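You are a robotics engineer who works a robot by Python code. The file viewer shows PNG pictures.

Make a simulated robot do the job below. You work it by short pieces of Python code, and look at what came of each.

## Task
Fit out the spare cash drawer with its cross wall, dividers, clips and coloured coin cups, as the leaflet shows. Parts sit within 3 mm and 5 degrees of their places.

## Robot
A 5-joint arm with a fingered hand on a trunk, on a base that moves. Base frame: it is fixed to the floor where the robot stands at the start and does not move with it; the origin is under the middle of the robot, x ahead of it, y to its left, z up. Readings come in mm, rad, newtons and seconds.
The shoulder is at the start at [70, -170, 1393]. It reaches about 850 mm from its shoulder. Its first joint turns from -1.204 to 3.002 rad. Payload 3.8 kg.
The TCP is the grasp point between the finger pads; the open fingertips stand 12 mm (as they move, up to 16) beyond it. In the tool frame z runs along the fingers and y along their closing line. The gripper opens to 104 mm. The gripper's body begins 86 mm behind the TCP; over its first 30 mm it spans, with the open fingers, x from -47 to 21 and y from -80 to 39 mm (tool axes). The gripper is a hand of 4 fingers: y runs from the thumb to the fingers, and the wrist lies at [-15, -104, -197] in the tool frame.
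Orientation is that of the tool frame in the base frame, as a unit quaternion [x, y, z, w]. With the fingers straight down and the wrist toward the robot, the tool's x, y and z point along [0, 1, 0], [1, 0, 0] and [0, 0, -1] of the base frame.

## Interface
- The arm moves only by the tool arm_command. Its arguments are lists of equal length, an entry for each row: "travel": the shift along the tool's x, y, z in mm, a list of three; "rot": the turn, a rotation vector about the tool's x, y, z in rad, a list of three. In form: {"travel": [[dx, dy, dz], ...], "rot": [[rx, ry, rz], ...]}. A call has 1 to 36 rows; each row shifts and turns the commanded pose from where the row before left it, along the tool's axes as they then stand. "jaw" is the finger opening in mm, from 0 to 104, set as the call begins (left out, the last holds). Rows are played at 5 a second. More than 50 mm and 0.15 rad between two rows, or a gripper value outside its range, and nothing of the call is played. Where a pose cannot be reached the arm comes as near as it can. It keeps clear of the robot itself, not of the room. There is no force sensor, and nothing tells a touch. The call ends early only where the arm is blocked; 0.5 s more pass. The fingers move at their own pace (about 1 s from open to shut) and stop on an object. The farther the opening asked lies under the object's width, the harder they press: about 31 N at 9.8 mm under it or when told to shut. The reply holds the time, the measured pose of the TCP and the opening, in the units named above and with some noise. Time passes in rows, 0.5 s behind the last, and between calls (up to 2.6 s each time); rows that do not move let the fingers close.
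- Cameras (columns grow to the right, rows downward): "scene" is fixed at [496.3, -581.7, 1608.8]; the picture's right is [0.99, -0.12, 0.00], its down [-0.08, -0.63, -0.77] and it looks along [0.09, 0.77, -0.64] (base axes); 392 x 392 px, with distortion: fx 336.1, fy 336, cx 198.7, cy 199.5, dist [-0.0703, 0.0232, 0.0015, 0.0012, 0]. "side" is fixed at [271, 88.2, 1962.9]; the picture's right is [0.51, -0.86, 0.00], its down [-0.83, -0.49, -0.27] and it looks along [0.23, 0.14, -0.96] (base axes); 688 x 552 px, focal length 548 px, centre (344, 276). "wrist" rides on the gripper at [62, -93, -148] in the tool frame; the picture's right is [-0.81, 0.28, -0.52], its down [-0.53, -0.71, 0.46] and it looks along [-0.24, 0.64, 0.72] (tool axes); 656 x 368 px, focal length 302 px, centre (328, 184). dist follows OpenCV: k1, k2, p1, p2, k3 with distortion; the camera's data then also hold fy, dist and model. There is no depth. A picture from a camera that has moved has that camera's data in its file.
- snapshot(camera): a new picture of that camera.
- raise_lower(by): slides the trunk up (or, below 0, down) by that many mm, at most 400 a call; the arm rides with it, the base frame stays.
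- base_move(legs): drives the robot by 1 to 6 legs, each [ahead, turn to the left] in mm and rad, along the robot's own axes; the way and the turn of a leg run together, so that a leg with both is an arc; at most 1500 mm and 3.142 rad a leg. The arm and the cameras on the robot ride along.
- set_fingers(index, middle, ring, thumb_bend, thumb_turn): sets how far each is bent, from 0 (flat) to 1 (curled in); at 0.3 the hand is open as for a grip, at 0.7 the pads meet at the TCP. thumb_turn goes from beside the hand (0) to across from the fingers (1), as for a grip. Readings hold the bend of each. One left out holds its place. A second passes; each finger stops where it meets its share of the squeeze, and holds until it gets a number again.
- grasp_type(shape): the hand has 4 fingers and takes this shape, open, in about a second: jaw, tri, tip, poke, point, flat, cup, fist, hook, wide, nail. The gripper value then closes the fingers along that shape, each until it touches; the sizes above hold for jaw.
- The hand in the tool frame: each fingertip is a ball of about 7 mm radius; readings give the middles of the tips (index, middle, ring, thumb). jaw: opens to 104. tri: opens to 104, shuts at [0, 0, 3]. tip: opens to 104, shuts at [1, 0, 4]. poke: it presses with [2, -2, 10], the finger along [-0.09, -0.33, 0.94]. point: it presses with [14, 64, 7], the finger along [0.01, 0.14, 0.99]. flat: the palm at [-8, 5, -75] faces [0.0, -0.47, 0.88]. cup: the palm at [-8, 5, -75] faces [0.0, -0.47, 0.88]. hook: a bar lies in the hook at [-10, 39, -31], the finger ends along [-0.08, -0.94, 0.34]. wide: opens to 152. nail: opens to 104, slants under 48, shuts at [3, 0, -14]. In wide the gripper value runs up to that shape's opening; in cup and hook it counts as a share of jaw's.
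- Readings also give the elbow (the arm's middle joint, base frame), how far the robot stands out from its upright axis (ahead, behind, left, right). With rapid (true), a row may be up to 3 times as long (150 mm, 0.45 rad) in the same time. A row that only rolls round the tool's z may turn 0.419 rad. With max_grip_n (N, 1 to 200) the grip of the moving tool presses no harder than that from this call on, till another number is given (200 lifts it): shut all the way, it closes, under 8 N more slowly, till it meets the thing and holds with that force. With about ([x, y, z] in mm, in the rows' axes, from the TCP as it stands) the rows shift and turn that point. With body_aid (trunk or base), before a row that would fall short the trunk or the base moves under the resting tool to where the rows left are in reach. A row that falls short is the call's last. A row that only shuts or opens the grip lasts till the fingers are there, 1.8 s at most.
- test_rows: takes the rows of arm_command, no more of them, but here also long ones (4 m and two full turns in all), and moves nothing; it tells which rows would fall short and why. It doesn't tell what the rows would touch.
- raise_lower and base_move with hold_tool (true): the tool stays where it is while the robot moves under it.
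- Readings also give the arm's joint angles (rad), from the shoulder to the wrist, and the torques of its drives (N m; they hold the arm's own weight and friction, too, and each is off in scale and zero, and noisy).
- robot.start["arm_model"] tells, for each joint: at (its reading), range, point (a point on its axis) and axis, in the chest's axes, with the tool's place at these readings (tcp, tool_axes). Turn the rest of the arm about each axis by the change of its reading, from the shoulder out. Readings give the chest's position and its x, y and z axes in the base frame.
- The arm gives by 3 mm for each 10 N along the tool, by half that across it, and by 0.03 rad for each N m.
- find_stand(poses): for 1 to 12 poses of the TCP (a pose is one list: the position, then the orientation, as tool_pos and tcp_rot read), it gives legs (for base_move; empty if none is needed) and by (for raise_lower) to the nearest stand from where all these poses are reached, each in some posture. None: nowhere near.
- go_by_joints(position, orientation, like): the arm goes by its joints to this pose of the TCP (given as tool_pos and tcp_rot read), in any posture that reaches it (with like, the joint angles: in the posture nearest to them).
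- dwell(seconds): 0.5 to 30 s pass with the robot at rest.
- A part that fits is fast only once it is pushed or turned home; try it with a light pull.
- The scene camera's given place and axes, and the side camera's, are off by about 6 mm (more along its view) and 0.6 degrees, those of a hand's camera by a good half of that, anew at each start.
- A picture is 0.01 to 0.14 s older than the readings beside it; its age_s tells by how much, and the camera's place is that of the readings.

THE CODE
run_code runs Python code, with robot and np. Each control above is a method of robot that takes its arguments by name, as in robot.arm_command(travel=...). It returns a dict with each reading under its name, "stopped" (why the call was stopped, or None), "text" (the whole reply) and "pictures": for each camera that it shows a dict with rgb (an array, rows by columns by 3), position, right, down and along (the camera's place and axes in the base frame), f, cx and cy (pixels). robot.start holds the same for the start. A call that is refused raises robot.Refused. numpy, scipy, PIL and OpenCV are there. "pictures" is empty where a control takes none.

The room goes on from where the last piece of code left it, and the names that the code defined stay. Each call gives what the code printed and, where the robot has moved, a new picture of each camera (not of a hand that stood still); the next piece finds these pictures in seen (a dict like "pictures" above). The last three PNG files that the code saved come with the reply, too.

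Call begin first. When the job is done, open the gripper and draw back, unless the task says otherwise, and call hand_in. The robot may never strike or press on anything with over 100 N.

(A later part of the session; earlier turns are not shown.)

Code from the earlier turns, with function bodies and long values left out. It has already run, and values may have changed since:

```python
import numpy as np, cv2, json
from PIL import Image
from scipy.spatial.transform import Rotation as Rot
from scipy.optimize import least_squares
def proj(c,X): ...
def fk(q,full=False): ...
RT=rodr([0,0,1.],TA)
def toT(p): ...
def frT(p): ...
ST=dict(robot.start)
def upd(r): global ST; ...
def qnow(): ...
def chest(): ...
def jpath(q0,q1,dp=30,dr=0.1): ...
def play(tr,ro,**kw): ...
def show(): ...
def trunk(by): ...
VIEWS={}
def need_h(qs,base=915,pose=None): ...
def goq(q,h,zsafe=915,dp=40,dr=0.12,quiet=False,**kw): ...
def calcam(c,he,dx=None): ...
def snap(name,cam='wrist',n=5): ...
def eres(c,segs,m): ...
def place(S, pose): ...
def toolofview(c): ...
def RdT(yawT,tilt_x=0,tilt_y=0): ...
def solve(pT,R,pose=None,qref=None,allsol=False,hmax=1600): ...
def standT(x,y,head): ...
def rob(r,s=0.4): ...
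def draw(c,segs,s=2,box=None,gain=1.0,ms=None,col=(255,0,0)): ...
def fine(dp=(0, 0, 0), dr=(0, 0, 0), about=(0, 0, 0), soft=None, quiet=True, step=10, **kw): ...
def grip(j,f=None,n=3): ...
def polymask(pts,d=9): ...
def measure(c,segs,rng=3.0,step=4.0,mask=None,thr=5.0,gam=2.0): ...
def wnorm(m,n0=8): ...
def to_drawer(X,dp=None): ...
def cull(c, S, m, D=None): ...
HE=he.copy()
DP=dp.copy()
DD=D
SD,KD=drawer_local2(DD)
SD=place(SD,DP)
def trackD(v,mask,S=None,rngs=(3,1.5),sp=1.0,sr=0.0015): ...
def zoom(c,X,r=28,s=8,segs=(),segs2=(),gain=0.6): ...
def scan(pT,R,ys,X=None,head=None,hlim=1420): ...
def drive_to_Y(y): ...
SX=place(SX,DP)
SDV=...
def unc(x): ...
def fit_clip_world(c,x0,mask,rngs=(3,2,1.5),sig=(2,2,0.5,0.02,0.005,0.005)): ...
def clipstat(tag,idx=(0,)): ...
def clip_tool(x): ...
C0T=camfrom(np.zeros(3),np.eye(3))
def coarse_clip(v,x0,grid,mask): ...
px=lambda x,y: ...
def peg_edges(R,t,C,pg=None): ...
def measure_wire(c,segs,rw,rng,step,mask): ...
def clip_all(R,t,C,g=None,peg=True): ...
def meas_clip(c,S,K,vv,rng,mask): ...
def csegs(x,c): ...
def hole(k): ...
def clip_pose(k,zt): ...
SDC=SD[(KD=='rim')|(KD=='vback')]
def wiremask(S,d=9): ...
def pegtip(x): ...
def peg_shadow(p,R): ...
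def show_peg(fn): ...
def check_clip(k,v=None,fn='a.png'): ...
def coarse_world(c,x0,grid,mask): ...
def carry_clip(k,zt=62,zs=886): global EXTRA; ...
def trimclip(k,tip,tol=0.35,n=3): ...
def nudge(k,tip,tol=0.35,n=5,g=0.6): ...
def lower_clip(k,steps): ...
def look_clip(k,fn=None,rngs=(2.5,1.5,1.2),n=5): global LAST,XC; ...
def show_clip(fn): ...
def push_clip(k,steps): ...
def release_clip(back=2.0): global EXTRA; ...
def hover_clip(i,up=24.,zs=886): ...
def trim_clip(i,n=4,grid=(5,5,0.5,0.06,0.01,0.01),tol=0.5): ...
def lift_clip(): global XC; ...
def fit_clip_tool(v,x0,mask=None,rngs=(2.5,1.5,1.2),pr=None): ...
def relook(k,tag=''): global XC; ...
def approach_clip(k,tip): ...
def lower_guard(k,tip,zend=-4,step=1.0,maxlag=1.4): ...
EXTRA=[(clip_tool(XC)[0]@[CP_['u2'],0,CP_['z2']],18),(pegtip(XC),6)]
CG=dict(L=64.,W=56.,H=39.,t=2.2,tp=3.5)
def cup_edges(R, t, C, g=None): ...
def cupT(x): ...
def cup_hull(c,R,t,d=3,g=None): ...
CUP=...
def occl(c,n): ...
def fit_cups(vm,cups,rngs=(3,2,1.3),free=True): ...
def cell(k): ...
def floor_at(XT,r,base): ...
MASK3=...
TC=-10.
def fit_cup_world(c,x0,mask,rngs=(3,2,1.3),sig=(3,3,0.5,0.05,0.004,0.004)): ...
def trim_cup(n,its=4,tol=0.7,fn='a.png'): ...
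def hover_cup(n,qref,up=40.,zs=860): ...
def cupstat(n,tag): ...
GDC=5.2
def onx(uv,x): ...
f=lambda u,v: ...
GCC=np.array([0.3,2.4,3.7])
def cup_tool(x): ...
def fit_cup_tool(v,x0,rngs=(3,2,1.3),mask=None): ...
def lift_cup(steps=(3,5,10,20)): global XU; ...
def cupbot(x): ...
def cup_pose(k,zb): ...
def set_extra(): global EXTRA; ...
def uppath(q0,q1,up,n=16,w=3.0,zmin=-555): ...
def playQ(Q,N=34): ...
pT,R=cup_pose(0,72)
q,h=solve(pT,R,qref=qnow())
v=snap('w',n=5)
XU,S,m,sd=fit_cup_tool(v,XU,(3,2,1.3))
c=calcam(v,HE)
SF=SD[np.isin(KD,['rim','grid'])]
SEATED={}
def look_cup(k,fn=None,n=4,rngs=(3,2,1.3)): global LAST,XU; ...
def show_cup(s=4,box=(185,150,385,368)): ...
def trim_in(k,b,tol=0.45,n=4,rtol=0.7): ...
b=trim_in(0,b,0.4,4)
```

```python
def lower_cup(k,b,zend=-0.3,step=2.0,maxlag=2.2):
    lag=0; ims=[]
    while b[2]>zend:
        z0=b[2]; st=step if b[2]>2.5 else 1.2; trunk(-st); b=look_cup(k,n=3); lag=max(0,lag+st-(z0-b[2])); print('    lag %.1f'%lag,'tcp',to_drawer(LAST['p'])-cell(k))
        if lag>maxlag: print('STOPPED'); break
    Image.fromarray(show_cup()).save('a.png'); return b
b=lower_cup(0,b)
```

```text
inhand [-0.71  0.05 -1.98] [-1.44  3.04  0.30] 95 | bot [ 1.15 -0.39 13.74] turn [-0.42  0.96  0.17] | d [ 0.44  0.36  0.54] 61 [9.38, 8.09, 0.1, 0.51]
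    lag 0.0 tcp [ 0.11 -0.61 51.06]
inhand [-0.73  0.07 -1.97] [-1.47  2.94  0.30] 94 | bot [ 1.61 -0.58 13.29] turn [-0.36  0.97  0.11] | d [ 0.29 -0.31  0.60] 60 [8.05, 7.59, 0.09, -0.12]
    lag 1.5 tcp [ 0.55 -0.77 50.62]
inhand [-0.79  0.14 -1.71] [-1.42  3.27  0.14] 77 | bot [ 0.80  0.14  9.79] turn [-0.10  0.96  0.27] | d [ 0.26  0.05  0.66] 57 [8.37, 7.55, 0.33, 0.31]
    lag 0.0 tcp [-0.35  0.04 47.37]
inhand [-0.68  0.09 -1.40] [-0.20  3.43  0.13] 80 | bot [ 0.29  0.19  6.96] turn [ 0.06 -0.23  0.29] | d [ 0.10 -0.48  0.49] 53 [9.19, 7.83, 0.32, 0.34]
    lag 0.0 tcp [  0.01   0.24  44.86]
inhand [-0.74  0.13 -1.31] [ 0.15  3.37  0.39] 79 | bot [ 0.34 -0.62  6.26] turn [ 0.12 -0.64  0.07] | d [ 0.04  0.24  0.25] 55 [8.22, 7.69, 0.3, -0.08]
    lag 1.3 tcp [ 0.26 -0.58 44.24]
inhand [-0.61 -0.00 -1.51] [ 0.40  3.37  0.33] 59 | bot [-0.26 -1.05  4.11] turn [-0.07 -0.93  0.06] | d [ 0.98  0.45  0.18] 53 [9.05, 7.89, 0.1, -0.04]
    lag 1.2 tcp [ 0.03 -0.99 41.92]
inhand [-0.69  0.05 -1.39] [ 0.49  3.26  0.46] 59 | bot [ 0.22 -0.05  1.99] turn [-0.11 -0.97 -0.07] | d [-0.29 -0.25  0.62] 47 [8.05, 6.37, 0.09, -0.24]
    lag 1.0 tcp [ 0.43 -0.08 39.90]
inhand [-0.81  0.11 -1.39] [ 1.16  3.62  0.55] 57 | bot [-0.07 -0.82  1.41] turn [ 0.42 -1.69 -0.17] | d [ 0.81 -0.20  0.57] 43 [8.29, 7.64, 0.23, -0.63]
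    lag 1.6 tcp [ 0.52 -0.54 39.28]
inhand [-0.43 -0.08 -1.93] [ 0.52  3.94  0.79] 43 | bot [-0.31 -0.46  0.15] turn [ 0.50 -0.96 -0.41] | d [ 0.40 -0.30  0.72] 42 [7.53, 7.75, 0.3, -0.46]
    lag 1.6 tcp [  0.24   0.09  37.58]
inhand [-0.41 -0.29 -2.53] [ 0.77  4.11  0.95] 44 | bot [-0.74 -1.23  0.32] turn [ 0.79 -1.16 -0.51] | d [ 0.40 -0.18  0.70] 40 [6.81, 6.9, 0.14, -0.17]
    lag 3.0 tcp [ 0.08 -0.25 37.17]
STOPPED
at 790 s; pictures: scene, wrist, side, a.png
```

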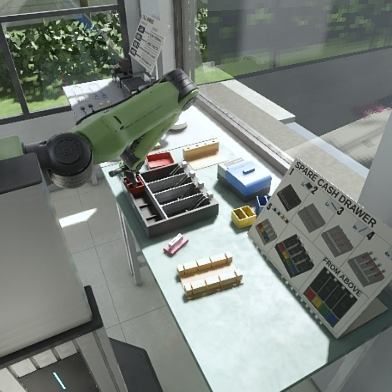

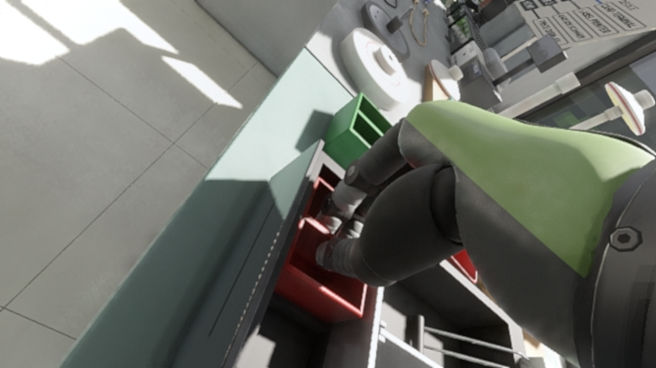

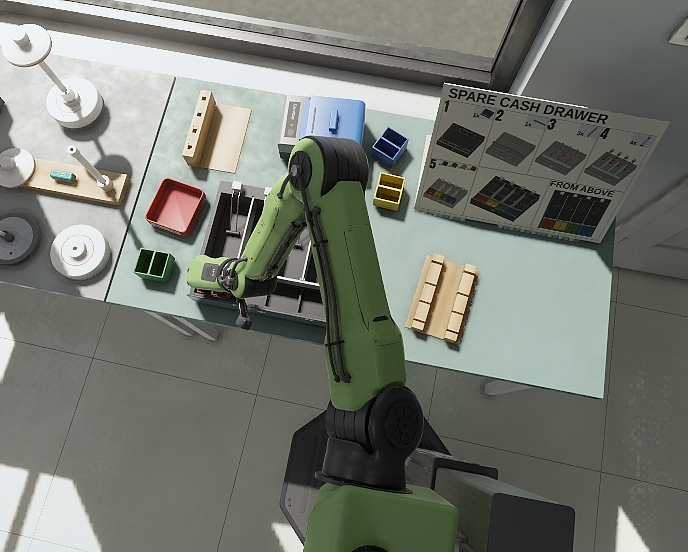

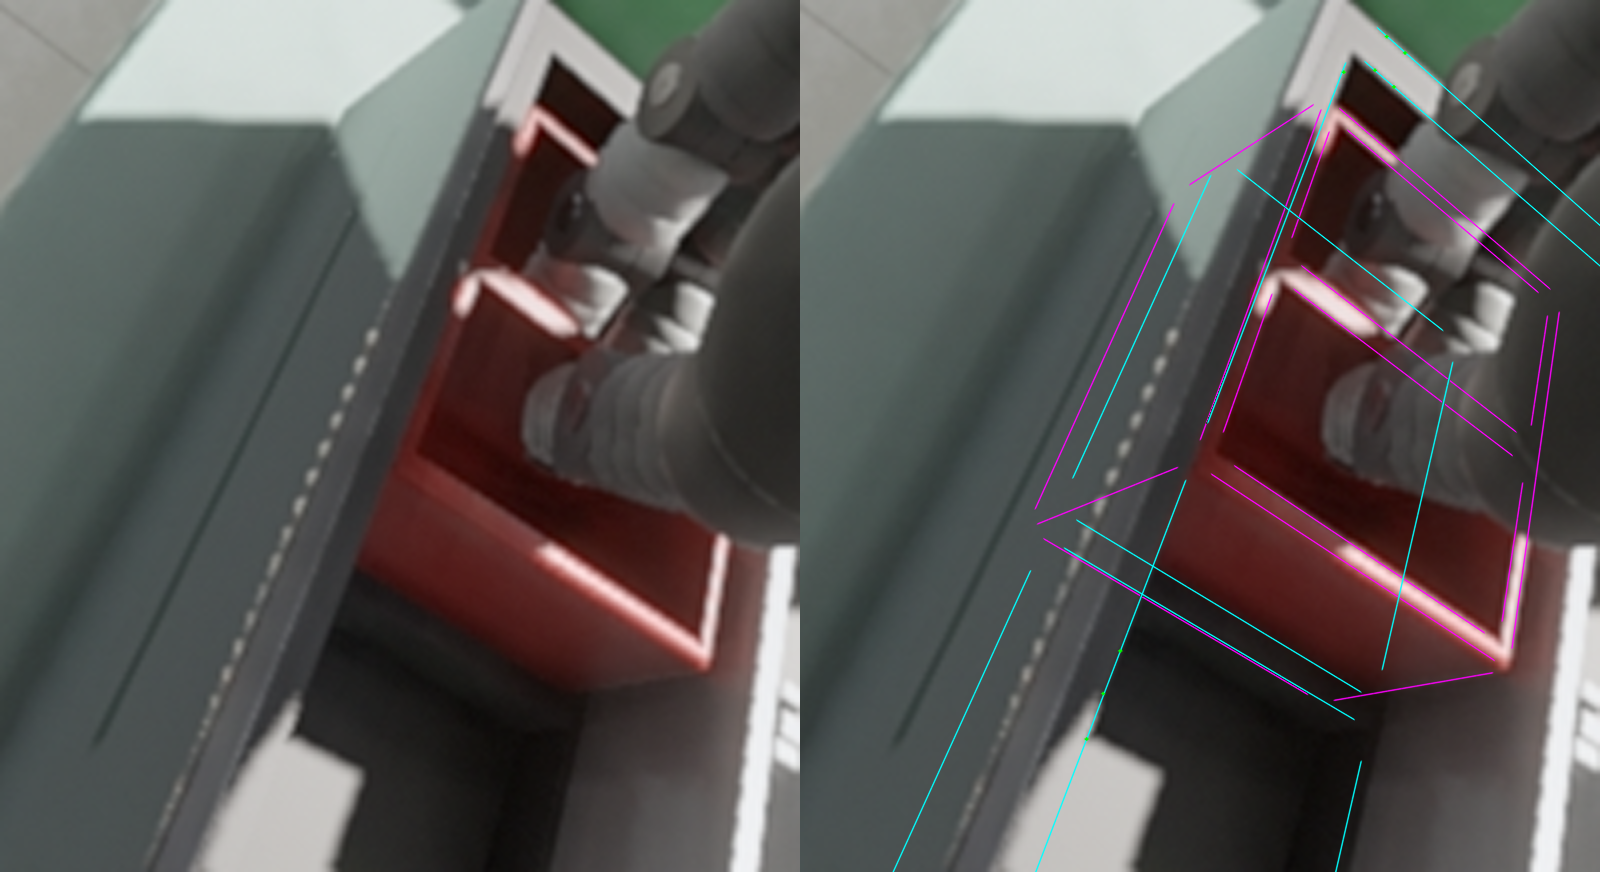

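```python
def check_cup(k,v=None,fn=None,mask0=None):
    v=v or snap('chk',n=4); mask0=MASK3 if mask0 is None else mask0
    x0=np.r_[toT(place(cell(k)+[0,0,CG['H']],DP)),np.pi/2+DP[3],0,0]; c0=calcam(v,HE); mask=mask0|cup_hull(c0,*cupT(x0),3)
    for j,xs in SEATED.items(): mask=mask|cup_hull(c0,*cupT(xs),3)
    p,R,c,md,dd=trackD(v,mask,SF); x=x0.copy()
    for rng in (3,2,1.3):
        S,K,V=cup_edges(*cupT(x),c['position']); V=V&np.isin(K,['top','in','part']); m=wnorm(cull(c,S[V],measure(c,S[V],rng,3,mask0)),5)
        s=least_squares(lambda x:np.r_[rob(eres(c,cup_edges(*cupT(x),c['position'])[0][V],m),0.3*rng)*m[:,7],(x-x0)/[2,2,2,.05,.05,.05]],x,x_scale=[1,1,1,.01,.01,.01]); x=s.x
    sd=np.sqrt(np.diag(np.linalg.pinv(s.jac.T@s.jac)))
    print('cup',k,'rel seat',to_drawer(frT(x[:3]))-cell(k)-[0,0,CG['H']],'ang',np.degrees(x[3:]-x0[3:]),len(m),'sd',sd[:3],np.degrees(sd[3:]))
    if fn:
        a,b=zoom(c,frT(x[:3]),r=75,s=5,segs=cup_edges(*cupT(x),c['position'])[0][V],segs2=SF,gain=0.75); Image.fromarray(np.hstack([a,b])).save(fn)
    return x
def release_cup(k,back=1.2):
    global EXTRA
    trunk(back); upd(robot.set_fingers(thumb_bend=0.65)); print(ST['fingertips']); ims=[]
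    for d in (0,4,5,8):
        trunk(d); v=snap('r',n=2); ims.append(draw(v,[],3,(245,160,395,340),0.75))
    Image.fromarray(np.hstack(ims)).save('b.png'); trunk(25); EXTRA=[]
    SEATED[k]=check_cup(k,fn='a.png')
release_cup(0)
```

```text
[[9.2, 6.6, 4.8], [-8.5, 7.7, 3.0], [-24.6, -4.0, -66.1], [-1.5, -14.7, 3.4]]
cup 0 rel seat [ 0.45 -0.53 -0.11] ang [ 0.02  0.11  0.24] 103 sd [ 0.44  0.50  0.79] [ 0.46  0.54  0.74]
at 794 s; pictures: scene, wrist, side, b.png, a.png
```

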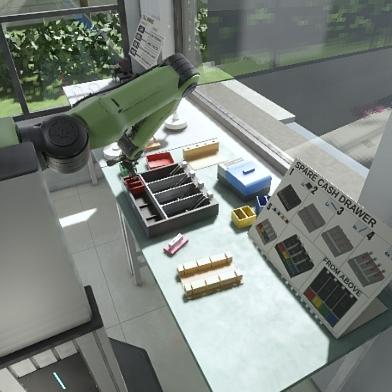

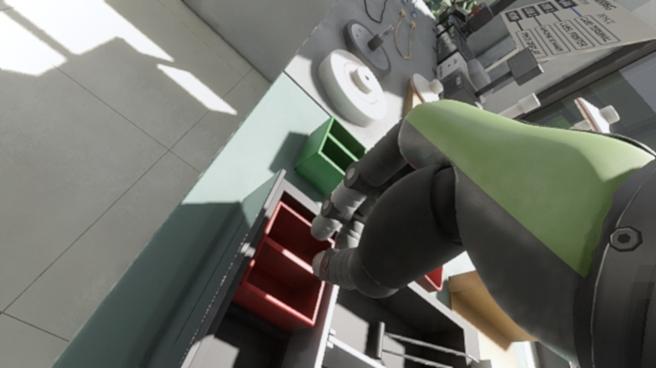

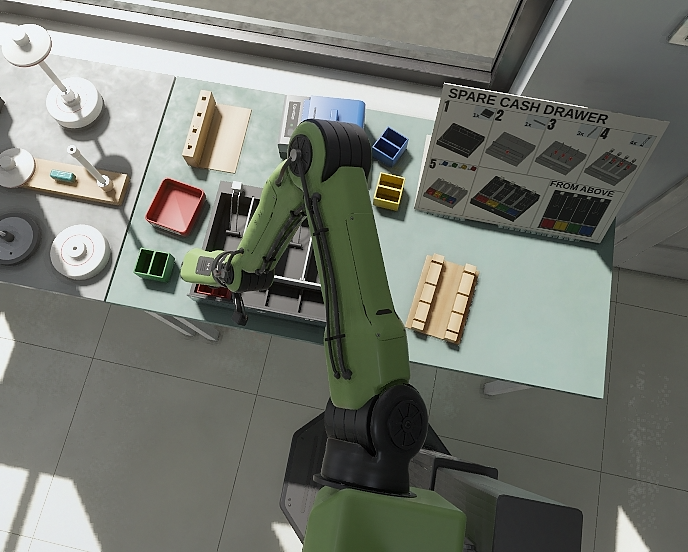

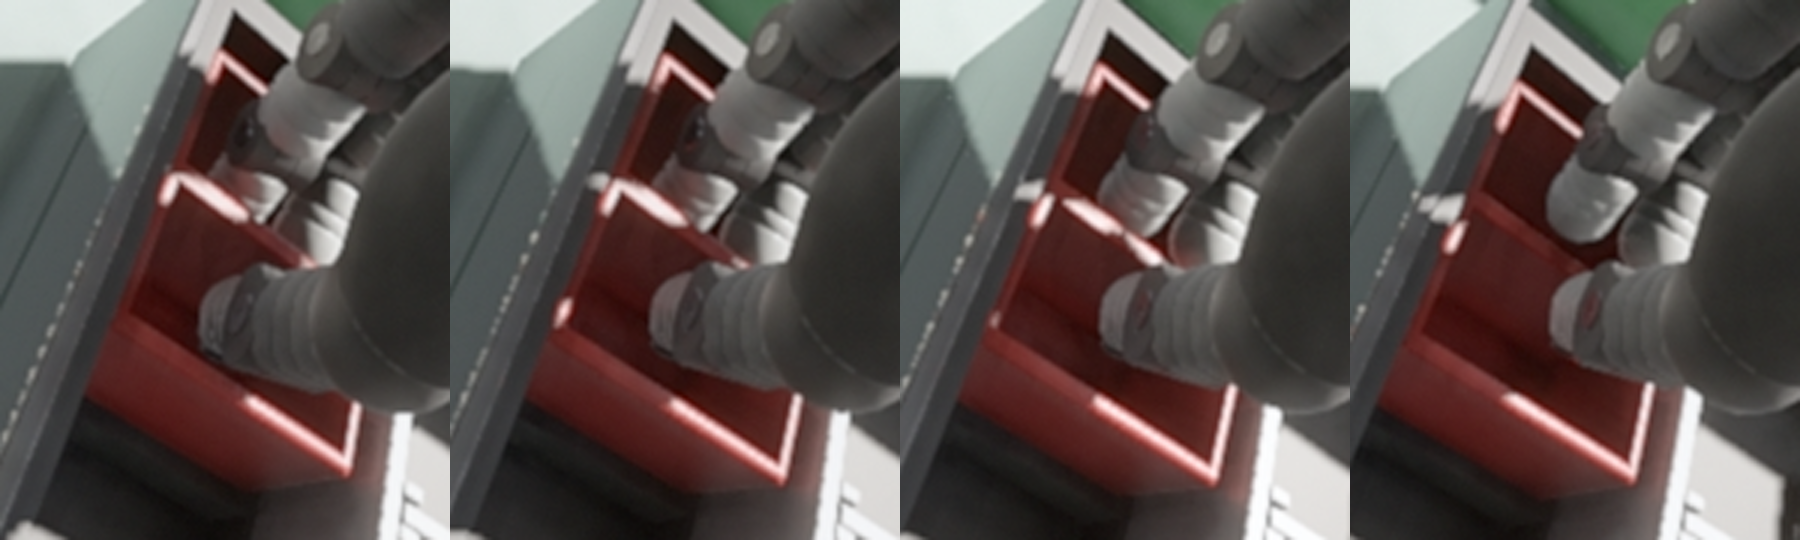

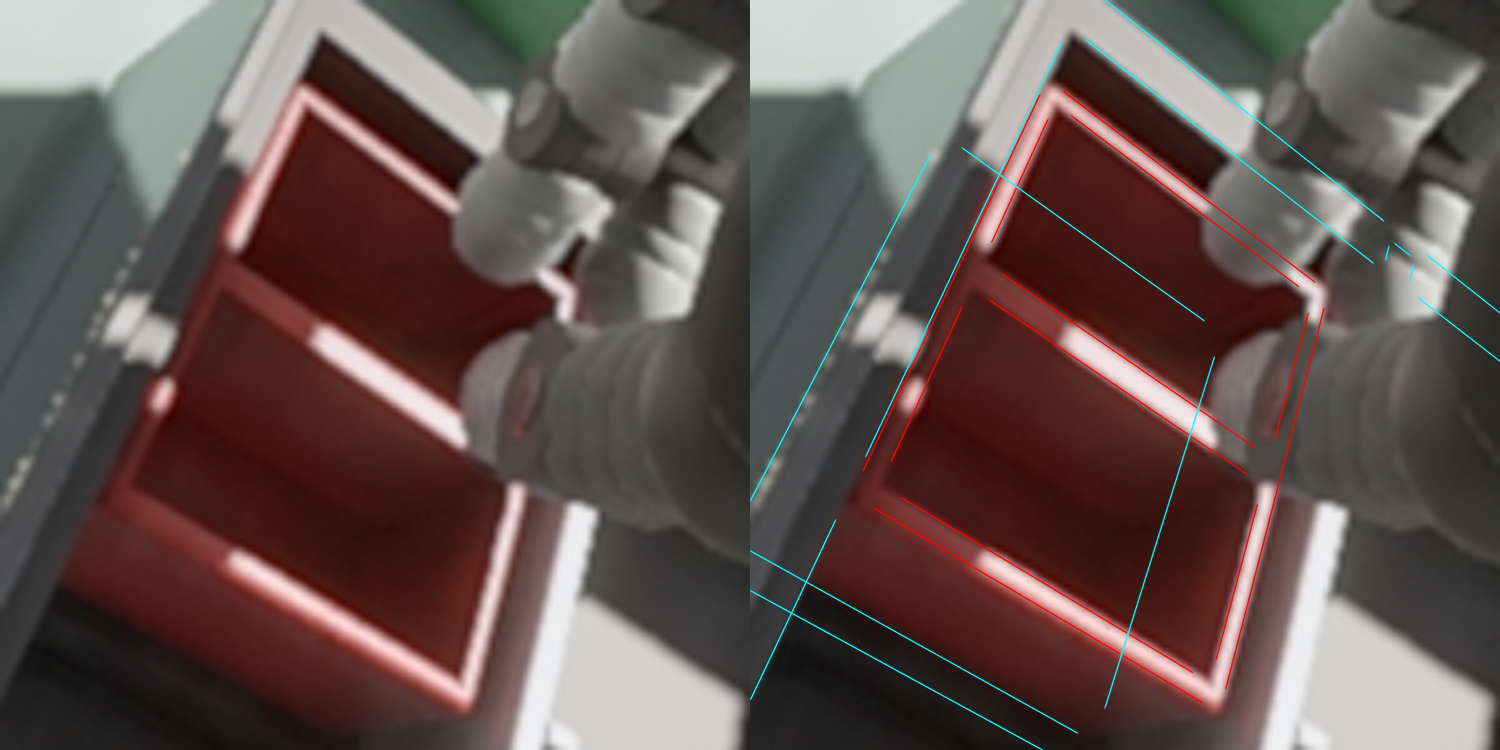

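```python
del CUP['red']
trunk(150); grip(10,7,n=4)
x=CUP['yellow']; scan(x[:3]+[0,0,-4],RdT(np.degrees(x[3]),0,TC),(-400,-380,-360,-340))
drive_to_Y(-375); dp,xc=hover_cup('yellow',[0.4,0.75,0.55,-1.05,1.25],up=42,zs=884)
```

```text
opening 9.5 [[9.2, 11.7, 3.6], [-8.7, 11.5, 3.0], [-24.7, -7.6, -55.2], [0.4, -13.2, 3.2]]
  Y -400 h 1349 [0.44, 0.75, 0.61, -1.14, 1.22] m 0.58 [-4.00  1.90  2.70]
  Y -380 h 1376 [0.41, 0.74, 0.55, -1.05, 1.24] m 0.52 [-3.90  2.10  3.20]
  Y -360 h 1398 [0.38, 0.73, 0.5, -0.98, 1.27] m 0.46 [-3.90  2.40  3.70]
  Y -340 h 1417 [0.36, 0.72, 0.44, -0.9, 1.28] m 0.41 [-4.00  2.80  4.40]
[ 0.40  0.73  0.58 -1.07  1.25] 1420.721802632188
via [-0.05, 1.11, 1.45, -1.05, 1.63]
tcpT [799.84 -16.67 881.20] yawT -3.75 zaxis [  -9 -175 -985] open 9.5 chestT [ 132.09 -376.80 1424.70] headT 89.94 q [0.394, 0.733, 0.576, -1.059, 1.251]
yellow [803.65 -18.57 839.80] [-4.19  0.00  0.06] 175 err [  0.91  -0.07 -42.41] [ 2.03  0.02 -8.71]
yellow [803.65 -18.59 839.82] [-4.19  0.01  0.06] 176 err [  0.53  -0.27 -42.83] [ 2.11 -0.02 -8.58]
at 811 s; pictures: scene, wrist, side, a.png
```

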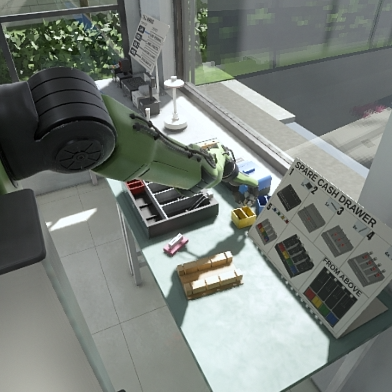

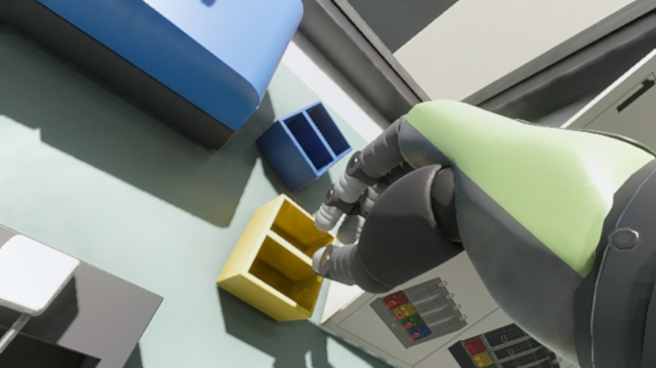

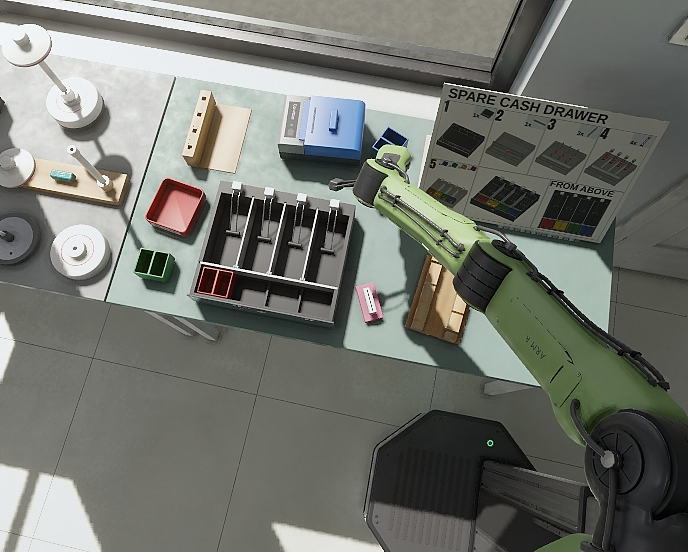

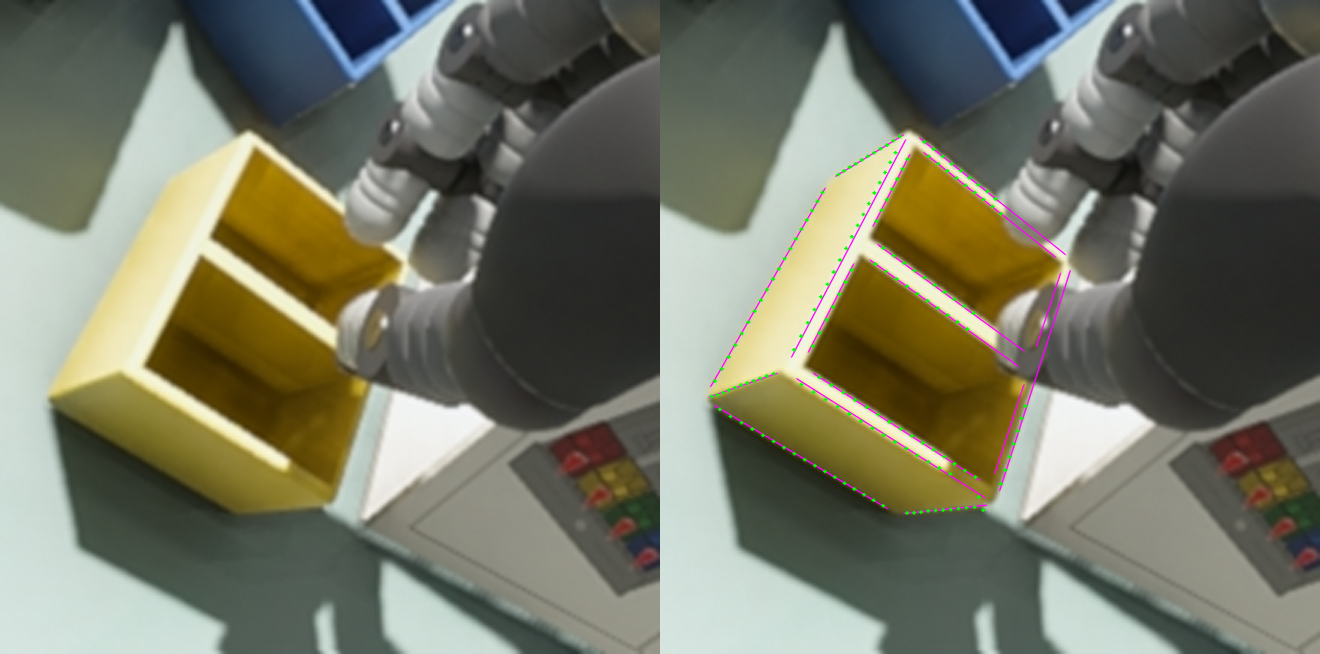

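```python
def grasp_cup(n,dp,xc):
    CUP[n][[0,1,3]]=xc[[0,1,3]]
    trunk(dp[2]+17); dp,xc=trim_cup(n,5,tol=0.6); CUP[n][[0,1,3]]=xc[[0,1,3]]; assert np.abs(dp[:2]).max()<1.0
    trunk(dp[2]+6); im0=cupstat(n,'half'); v=VIEWS['g']; c=calcam(v,HE); p,R=toolofview(v); x,_,_=fit_cup_world(c,CUP[n],MASK3); dz=x[2]-GDC-toT(p+R@GCC)[2]
    trunk(float(np.clip(dz,-7.5,-4.5))); im1=cupstat(n,'down'); grip(0,7,n=6); im2=cupstat(n,'shut')
    Image.fromarray(np.vstack([im1,im2])).resize((960,960)).save('b.png')
grasp_cup('yellow',dp,xc)
```

```text
yellow [804.79 -19.47 839.94] [-4.19 -0.01  0.07] 156 err [  0.25  -0.29 -17.59] [ 2.52  1.50 -8.21]
half [803.59 -18.25 839.74] [-4.16 -0.06  0.18] gc rel [-0.59  0.68  0.31] [[9.2, 11.7, 3.6], [-8.7, 11.5, 3.0], [-24.7, -7.6, -55.2], [0.4, -13.2, 3.2]] [9.22, 12.35, -0.05, 2.92, -0.13]
down [805.41 -18.09 839.61] [-3.90 -0.06  0.04] gc rel [-0.91  0.83 -5.63] [[9.2, 11.7, 3.6], [-8.7, 11.5, 3.0], [-24.7, -7.6, -55.2], [0.4, -13.2, 3.2]] [8.52, 13.01, 0.06, 3.28, -0.14]
opening 0.0 [[8.9, 7.6, 3.9], [-7.6, 8.1, 3.8], [-24.7, -6.6, -61.7], [-0.8, -7.5, 2.7]]
shut [803.19 -17.98 839.47] [-6.18 -0.07  0.15] gc rel [ 1.34  0.38 -5.69] [[8.9, 7.6, 3.9], [-7.6, 8.1, 3.8], [-24.7, -6.6, -61.7], [-0.8, -7.5, 2.7]] [8.95, 12.86, 0.13, 3.36, -0.09]
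at 815 s; pictures: scene, wrist, side, a.png, b.png
```

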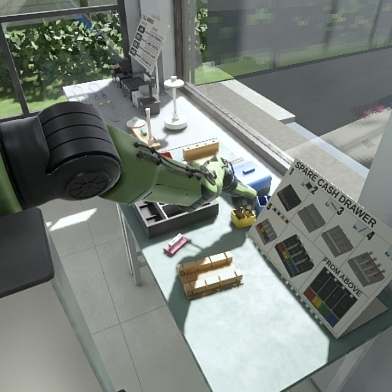

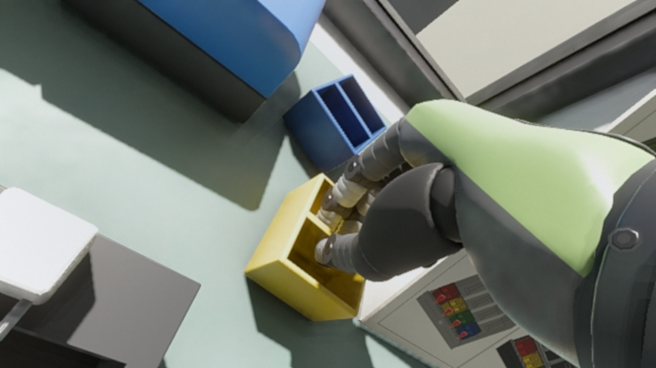

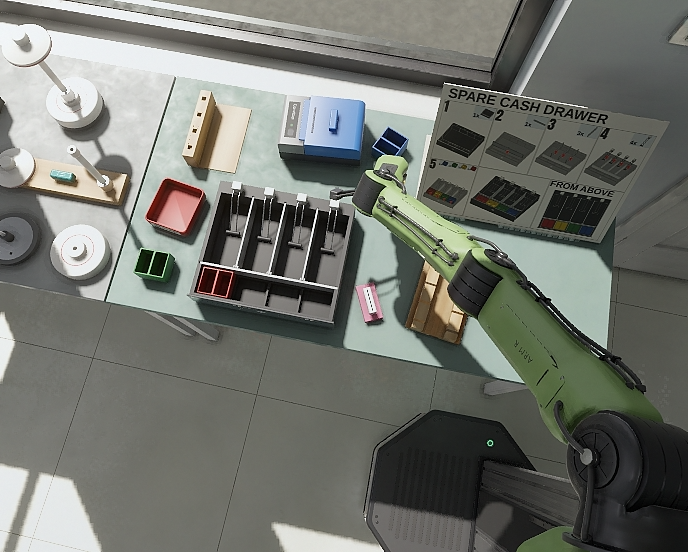

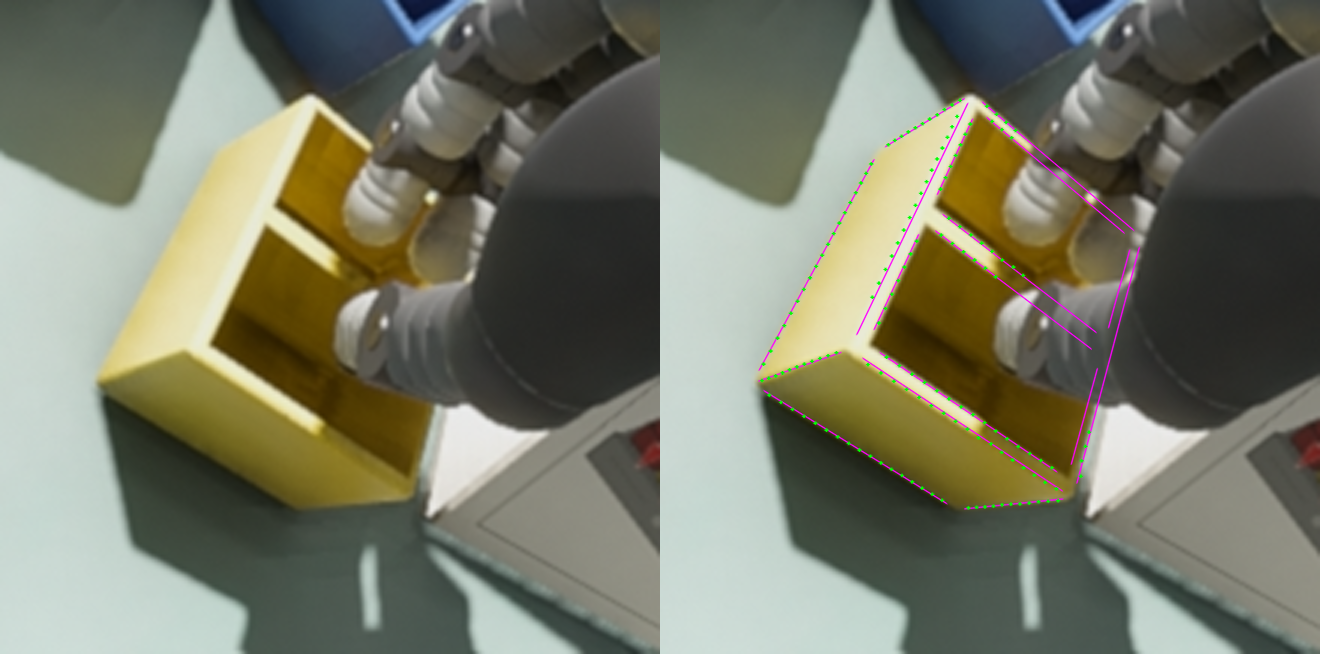

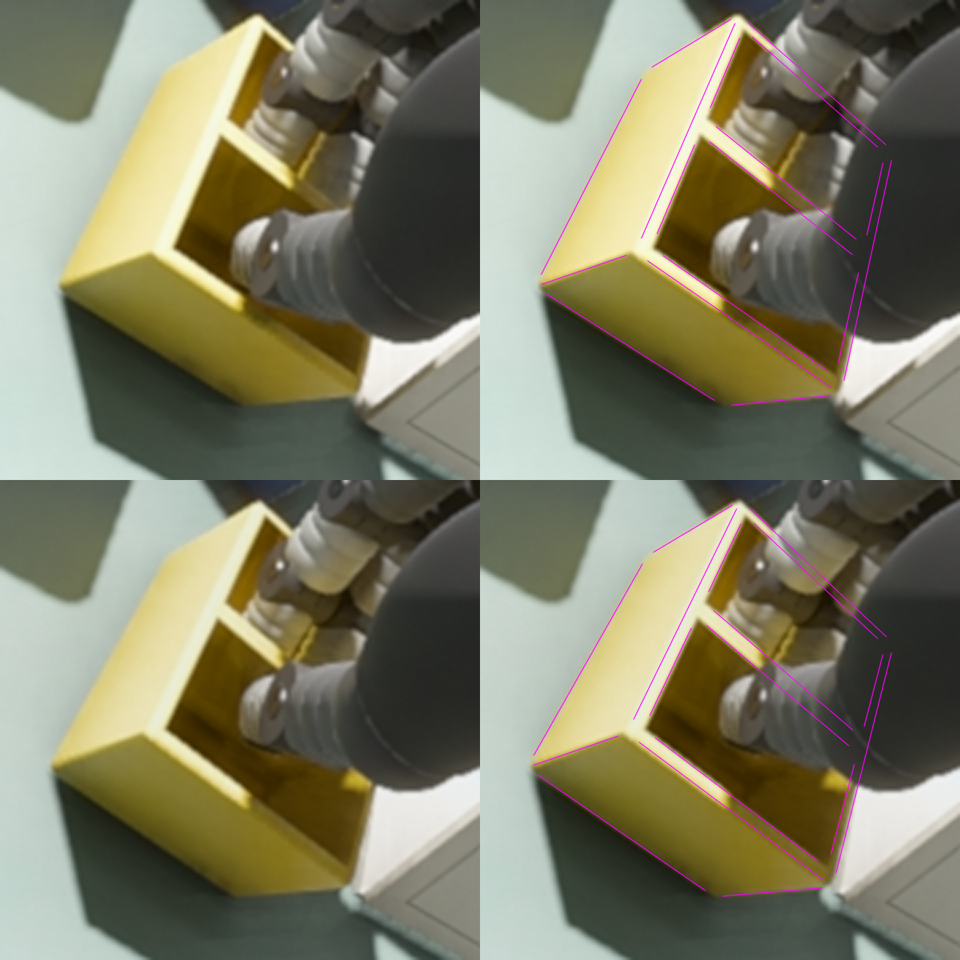

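```python
lift_cup(); set_extra()
def plan_carry(k,zs=860,ahead=430):
    pT,R=cup_pose(k,72); ps=standT(131,pT[1]-ahead,90.1); q,h=solve(pT,R,ps,qref=np.array([-1,2.05,2.05,-0.62,1.97])); up=cup_tool(XU)[0][:,2]
    Q=uppath(qnow(),q,up); print(q,h,np.round([np.degrees(np.arccos(min(1,(fk(a)[1]@up)[2]))) for a in Q]),need_h(Q,zs)); pc,Rc=chest()
    for a in Q[::2]: print(np.round(a,2),np.round(toT(pc+Rc@fk(a)[0])+[0,0,1482-pc[2]]),round(need_h([a],zs)))
    return Q
Q=plan_carry(1)
```

```text
0 [-1.17  1.09 -1.83] [ 0.35 -0.04 -2.56] 132 0.0 [8.9, 7.6, 3.9] [-7.6, 8.1, 3.8] [-0.8, -7.5, 2.7]
3 [-1.34  1.22 -1.63] [ 1.37  0.93 -2.47] 123 0.0 [8.9, 7.6, 3.9] [-7.6, 8.1, 3.8] [-0.8, -7.5, 2.7]
5 [-1.32  1.06 -1.86] [ 0.82  0.62 -2.94] 127 0.0 [8.9, 7.6, 3.9] [-7.6, 8.1, 3.8] [-0.8, -7.5, 2.7]
10 [-1.34  1.11 -1.74] [ 0.93  0.67 -2.93] 127 0.0 [8.9, 7.6, 3.9] [-7.6, 8.1, 3.8] [-0.8, -7.5, 2.7]
20 [-1.28  0.94 -1.93] [ 0.93  0.52 -2.98] 126 0.0 [8.9, 7.6, 3.9] [-7.6, 8.1, 3.8] [-0.8, -7.5, 2.7]
sd [ 0.17  0.26  0.53] [ 0.33  0.31  0.19]
[-0.97  2.05  2.08 -0.65  1.91] 1296.0950193831575 [ 1.00  2.00  4.00  5.00  7.00  7.00  6.00  6.00  5.00  4.00  3.00  3.00  2.00  2.00  2.00  1.00  0.00] 1544.9529417843048
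[ 0.39  0.73  0.58 -1.06  1.25] [802.00 -18.00 939.00] 1451
[ 0.15  0.75  0.85 -1.01  1.28] [795.00 -33.00 926.00] 1545
[-0.11  0.79  1.11 -0.95  1.32] [780.00 -55.00 926.00] 1524
[-0.37  0.86  1.34 -0.88  1.38] [752.00 -91.00 926.00] 1480
[-0.62  0.98  1.53 -0.80  1.46] [ 726.00 -115.00  943.00] 1447
[-0.80  1.18  1.70 -0.73  1.56] [700.00 -99.00 980.00] 1410
[-0.91  1.45  1.84 -0.69  1.67] [ 659.00  -50.00 1023.00] 1366
[-0.96  1.74  1.97 -0.66  1.78] [  598.00     9.00  1067.00] 1323
[-0.97  2.05  2.08 -0.65  1.91] [  522.00    53.00  1105.00] 1283
at 818 s; pictures: scene, wrist, side, a.png
```

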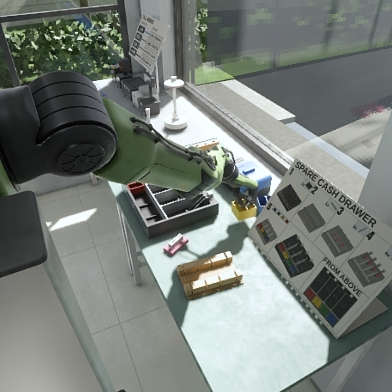

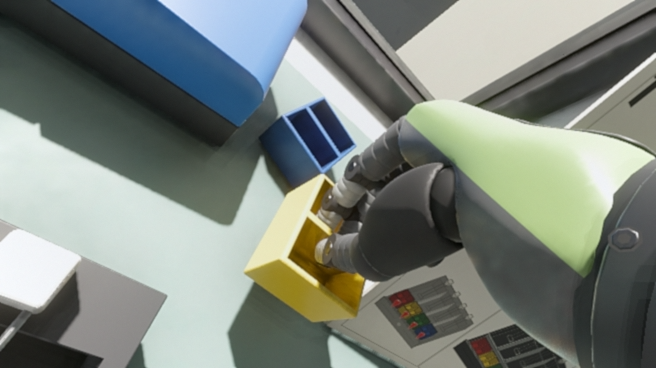

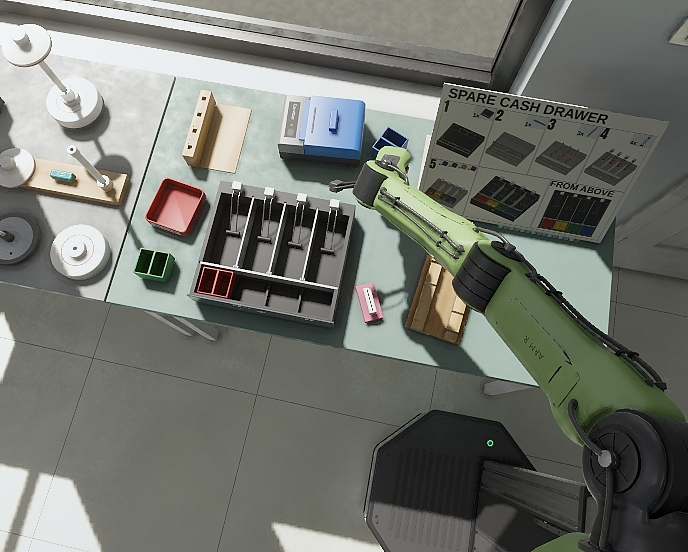

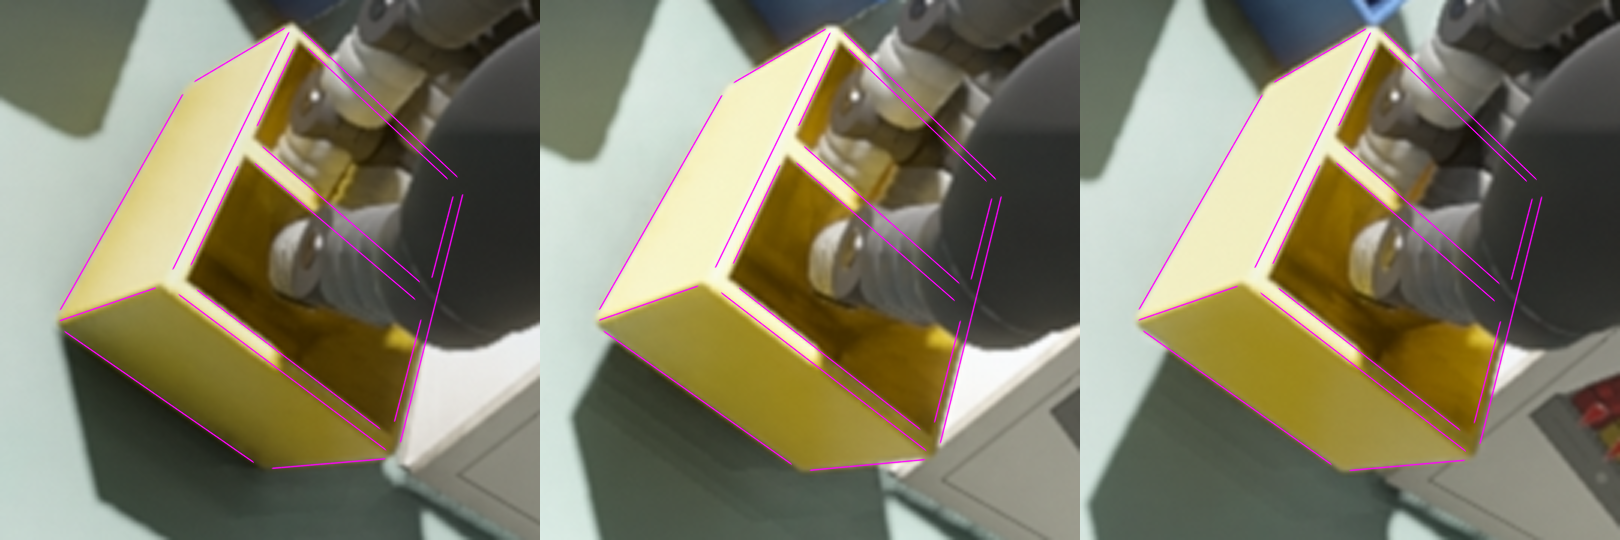

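```python
def plan_carry(k,zs=860,ahead=430,zmin=-555,pose=None):
    pT,R=cup_pose(k,72); ps=standT(131,pT[1]-ahead,90.1); q,h=solve(pT,R,ps,qref=np.array([-1,2.05,2.05,-0.62,1.97])); up=cup_tool(XU)[0][:,2]
    pc,Rc=pose or chest(); Q=uppath(qnow(),q,up,zmin=zmin); print(q,h,np.round([np.degrees(np.arccos(min(1,(fk(a)[1]@up)[2]))) for a in Q]),need_h(Q,zs,(pc,Rc)))
    for a in Q[::2]: print(np.round(a,2),np.round(toT(pc+Rc@fk(a)[0])+[0,0,1482-pc[2]]),round(need_h([a],zs,(pc,Rc))))
    return Q
trunk(1483-chest()[0][2]); yb=cup_pose(1,72)[0][1]-430
nh=[round(need_h([qnow()],884,standT(131,y,90))) for y in np.linspace(-375,yb,8)]; print(nh); assert max(nh)<1483
drive_to_Y(yb); Q=plan_carry(1,884,zmin=-548); assert need_h(Q,884)<1484
playQ(Q); show()
def over_cell(k):
    global XU
    v=snap('l',n=3); XU,S,m,sd=fit_cup_tool(v,XU,(5,3,2,1.3)); print(XU[:3],np.degrees(XU[3:]))
    pT,R=cup_pose(k,72); q,h=solve(pT,R,qref=qnow()); print(q,h); goq(q,h,zsafe=862); upd(robot.dwell(seconds=0.7))
    b=look_cup(k); b=trim_in(k,b,0.8,3); trunk(52-b[2]); return look_cup(k,'a.png')
b=over_cell(1)
```

```text
[1473, 1497, 1497, 1497, 1497, 1497, 1497, 1497]
Traceback (most recent call last):
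  File "code155", line 7, in <module>
    nh=[round(need_h([qnow()],884,standT(131,y,90))) for y in np.linspace(-375,yb,8)]; print(nh); assert max(nh)<1483
                                                                                                         ^^^^^^^^^^^^
AssertionError
at 820 s; pictures: scene, wrist, side
```

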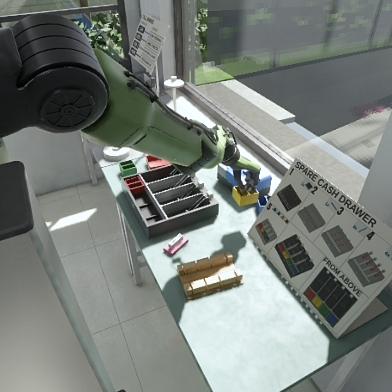

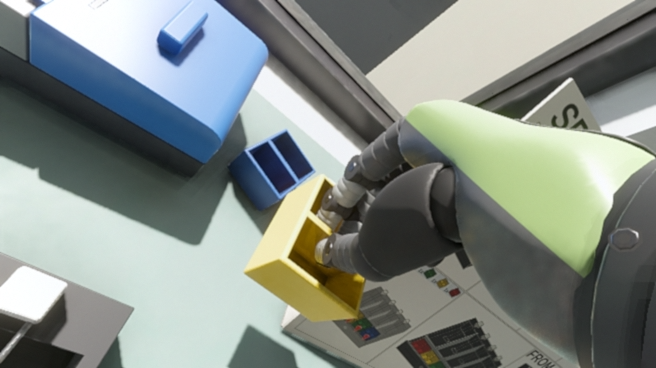

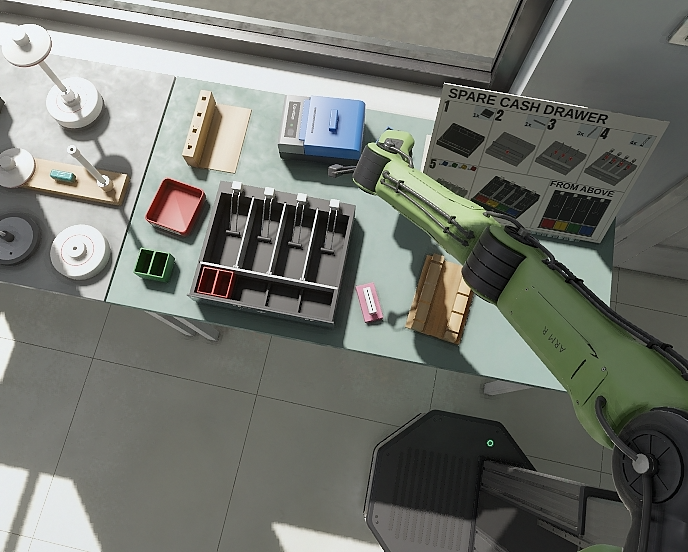

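```python
q=qnow()+[0,0.05,0.02,0,0]; print(toT(chest()[0]+chest()[1]@fk(q)[0]))
tr,ro,_=jpath(qnow(),q,8,0.02); play(tr,ro); show()
nh=[round(need_h([qnow()],884,standT(131,y,90))) for y in np.linspace(-375,yb,8)]; print(nh); assert max(nh)<1484
drive_to_Y(yb); Q=plan_carry(1,884,zmin=-545)
```

```text
[830.10 -18.92 967.00]
tcpT [830.68 -19.06 965.90] yawT -4.02 zaxis [  37 -164 -986] open 0.0 chestT [ 131.75 -376.57 1481.50] headT 89.95 q [0.398, 0.784, 0.593, -1.065, 1.248]
[1446, 1469, 1469, 1469, 1469, 1469, 1469, 1469]
[-0.97  2.05  2.08 -0.65  1.91] 1296.0950193831575 [ 3.00  4.00  6.00  7.00  8.00  8.00  8.00  7.00  6.00  5.00  4.00  3.00  3.00  2.00  2.00  1.00  0.00] 1498.9594085512351
[ 0.39  0.78  0.60 -1.07  1.25] [ 830.00  164.00  967.00] 1469
[ 0.14  0.78  0.85 -1.01  1.28] [ 813.00  146.00  941.00] 1494
[-0.12  0.82  1.10 -0.94  1.33] [ 794.00  123.00  935.00] 1499
[-0.38  0.89  1.33 -0.86  1.39] [ 766.00   92.00  936.00] 1479
[-0.62  1.01  1.53 -0.79  1.48] [ 737.00   72.00  952.00] 1463
[-0.80  1.21  1.69 -0.73  1.57] [ 706.00   90.00  987.00] 1428
[-0.91  1.47  1.84 -0.68  1.67] [  661.00   139.00  1027.00] 1387
[-0.96  1.75  1.96 -0.66  1.79] [  598.00   195.00  1068.00] 1345
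[-0.97  2.05  2.08 -0.65  1.91] [  521.00   236.00  1105.00] 1308
at 824 s; pictures: scene, wrist, side
```

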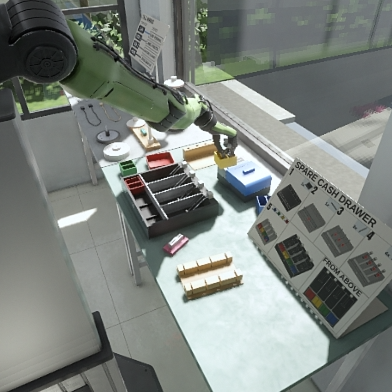

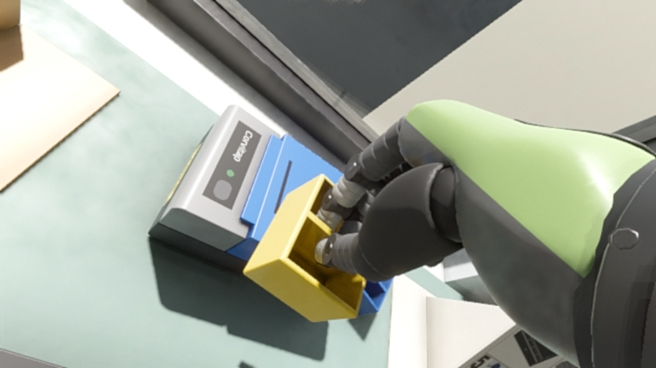

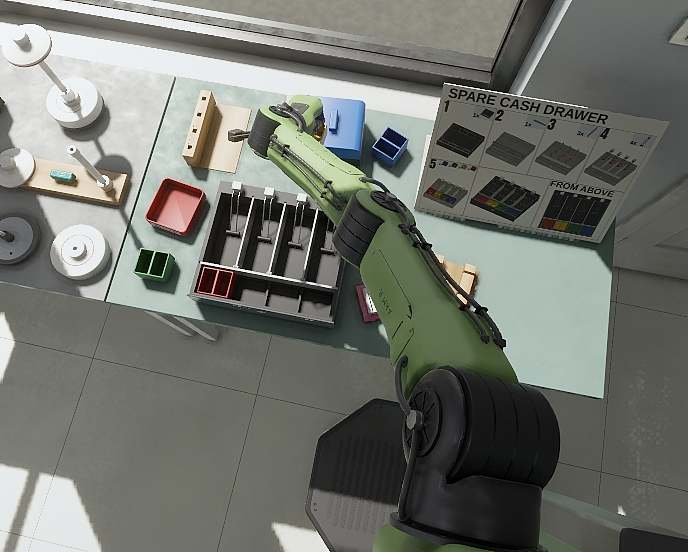

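```python
Q=plan_carry(1,884,zmin=-522); assert need_h(Q,884)<1483
playQ(Q); show()
def over_cell(k):
    global XU
    v=snap('l',n=3); XU,S,m,sd=fit_cup_tool(v,XU,(5,3,2,1.3)); print(XU[:3],np.degrees(XU[3:]))
    pT,R=cup_pose(k,72); q,h=solve(pT,R,qref=qnow()); print(q,h); goq(q,h,zsafe=862); upd(robot.dwell(seconds=0.7))
    b=look_cup(k); b=trim_in(k,b,0.8,3); trunk(52-b[2]); return look_cup(k,'a.png')
b=over_cell(1)
```

```text
[-0.97  2.05  2.08 -0.65  1.91] 1296.0950193831575 [  3.00   5.00   7.00   9.00  10.00  10.00   9.00   8.00   7.00   6.00   4.00   3.00   3.00   2.00   2.00   1.00   0.00] 1475.9506409367232
[ 0.39  0.78  0.60 -1.07  1.25] [ 830.00  164.00  967.00] 1469
[ 0.15  0.80  0.87 -1.03  1.27] [ 822.00  156.00  959.00] 1476
[-0.11  0.85  1.14 -0.96  1.31] [ 801.00  141.00  958.00] 1475
[-0.37  0.92  1.37 -0.88  1.37] [ 768.00  114.00  958.00] 1457
[-0.62  1.04  1.57 -0.80  1.46] [ 731.00   90.00  966.00] 1449
[-0.80  1.23  1.73 -0.74  1.56] [ 697.00  101.00  994.00] 1421
[-0.91  1.48  1.86 -0.69  1.67] [  652.00   143.00  1030.00] 1383
[-0.96  1.76  1.97 -0.67  1.78] [  593.00   195.00  1069.00] 1344
[-0.97  2.05  2.08 -0.65  1.91] [  521.00   236.00  1105.00] 1308
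rows 34 max 23.048913480860143 0.06894248660885449
tcpT [  520.86   236.09  1104.50] yawT 92.65 zaxis [ 192   19 -981] open 0.6 chestT [ 131.98 -193.51 1480.70] headT 89.96 q [-0.969, 2.054, 2.077, -0.649, 1.904]
[-1.42  1.20 -2.25] [ 0.32  1.73 -4.49]
[-0.92  1.98  2.09 -0.63  1.82] 1290.3530678939524
tcpT [ 519.11  233.33  920.70] yawT 94.14 zaxis [ 173   40 -984] open 0.6 chestT [ 131.56 -194.95 1292.00] headT 89.96 q [-0.925, 1.983, 2.087, -0.62, 1.822]
inhand [-1.30  0.98 -2.60] [ 0.59  1.68 -4.24] 124 | bot [-0.15 -2.49 72.98] turn [ 0.14 -0.62 -0.24] | d [ 0.40 -0.39  0.26] 99 [8.94, 6.74, 0.21, -0.16]
inhand [-1.31  0.97 -2.61] [ 0.57  1.67 -4.25] 125 | bot [ 0.50 -0.65 73.42] turn [ 0.23 -0.63 -0.17] | d [-0.30  0.46  0.41] 95 [8.55, 7.35, 0.16, -0.5]
inhand [-1.76  0.97 -2.33] [ 0.93  1.78 -4.09] 127 | bot [ 0.07 -0.48 51.63] turn [ 0.11 -0.94 -0.40] | d [ 0.43 -0.19  0.69] 97 [8.86, 6.87, 0.31, -0.44]
at 837 s; pictures: scene, wrist, side, a.png
```

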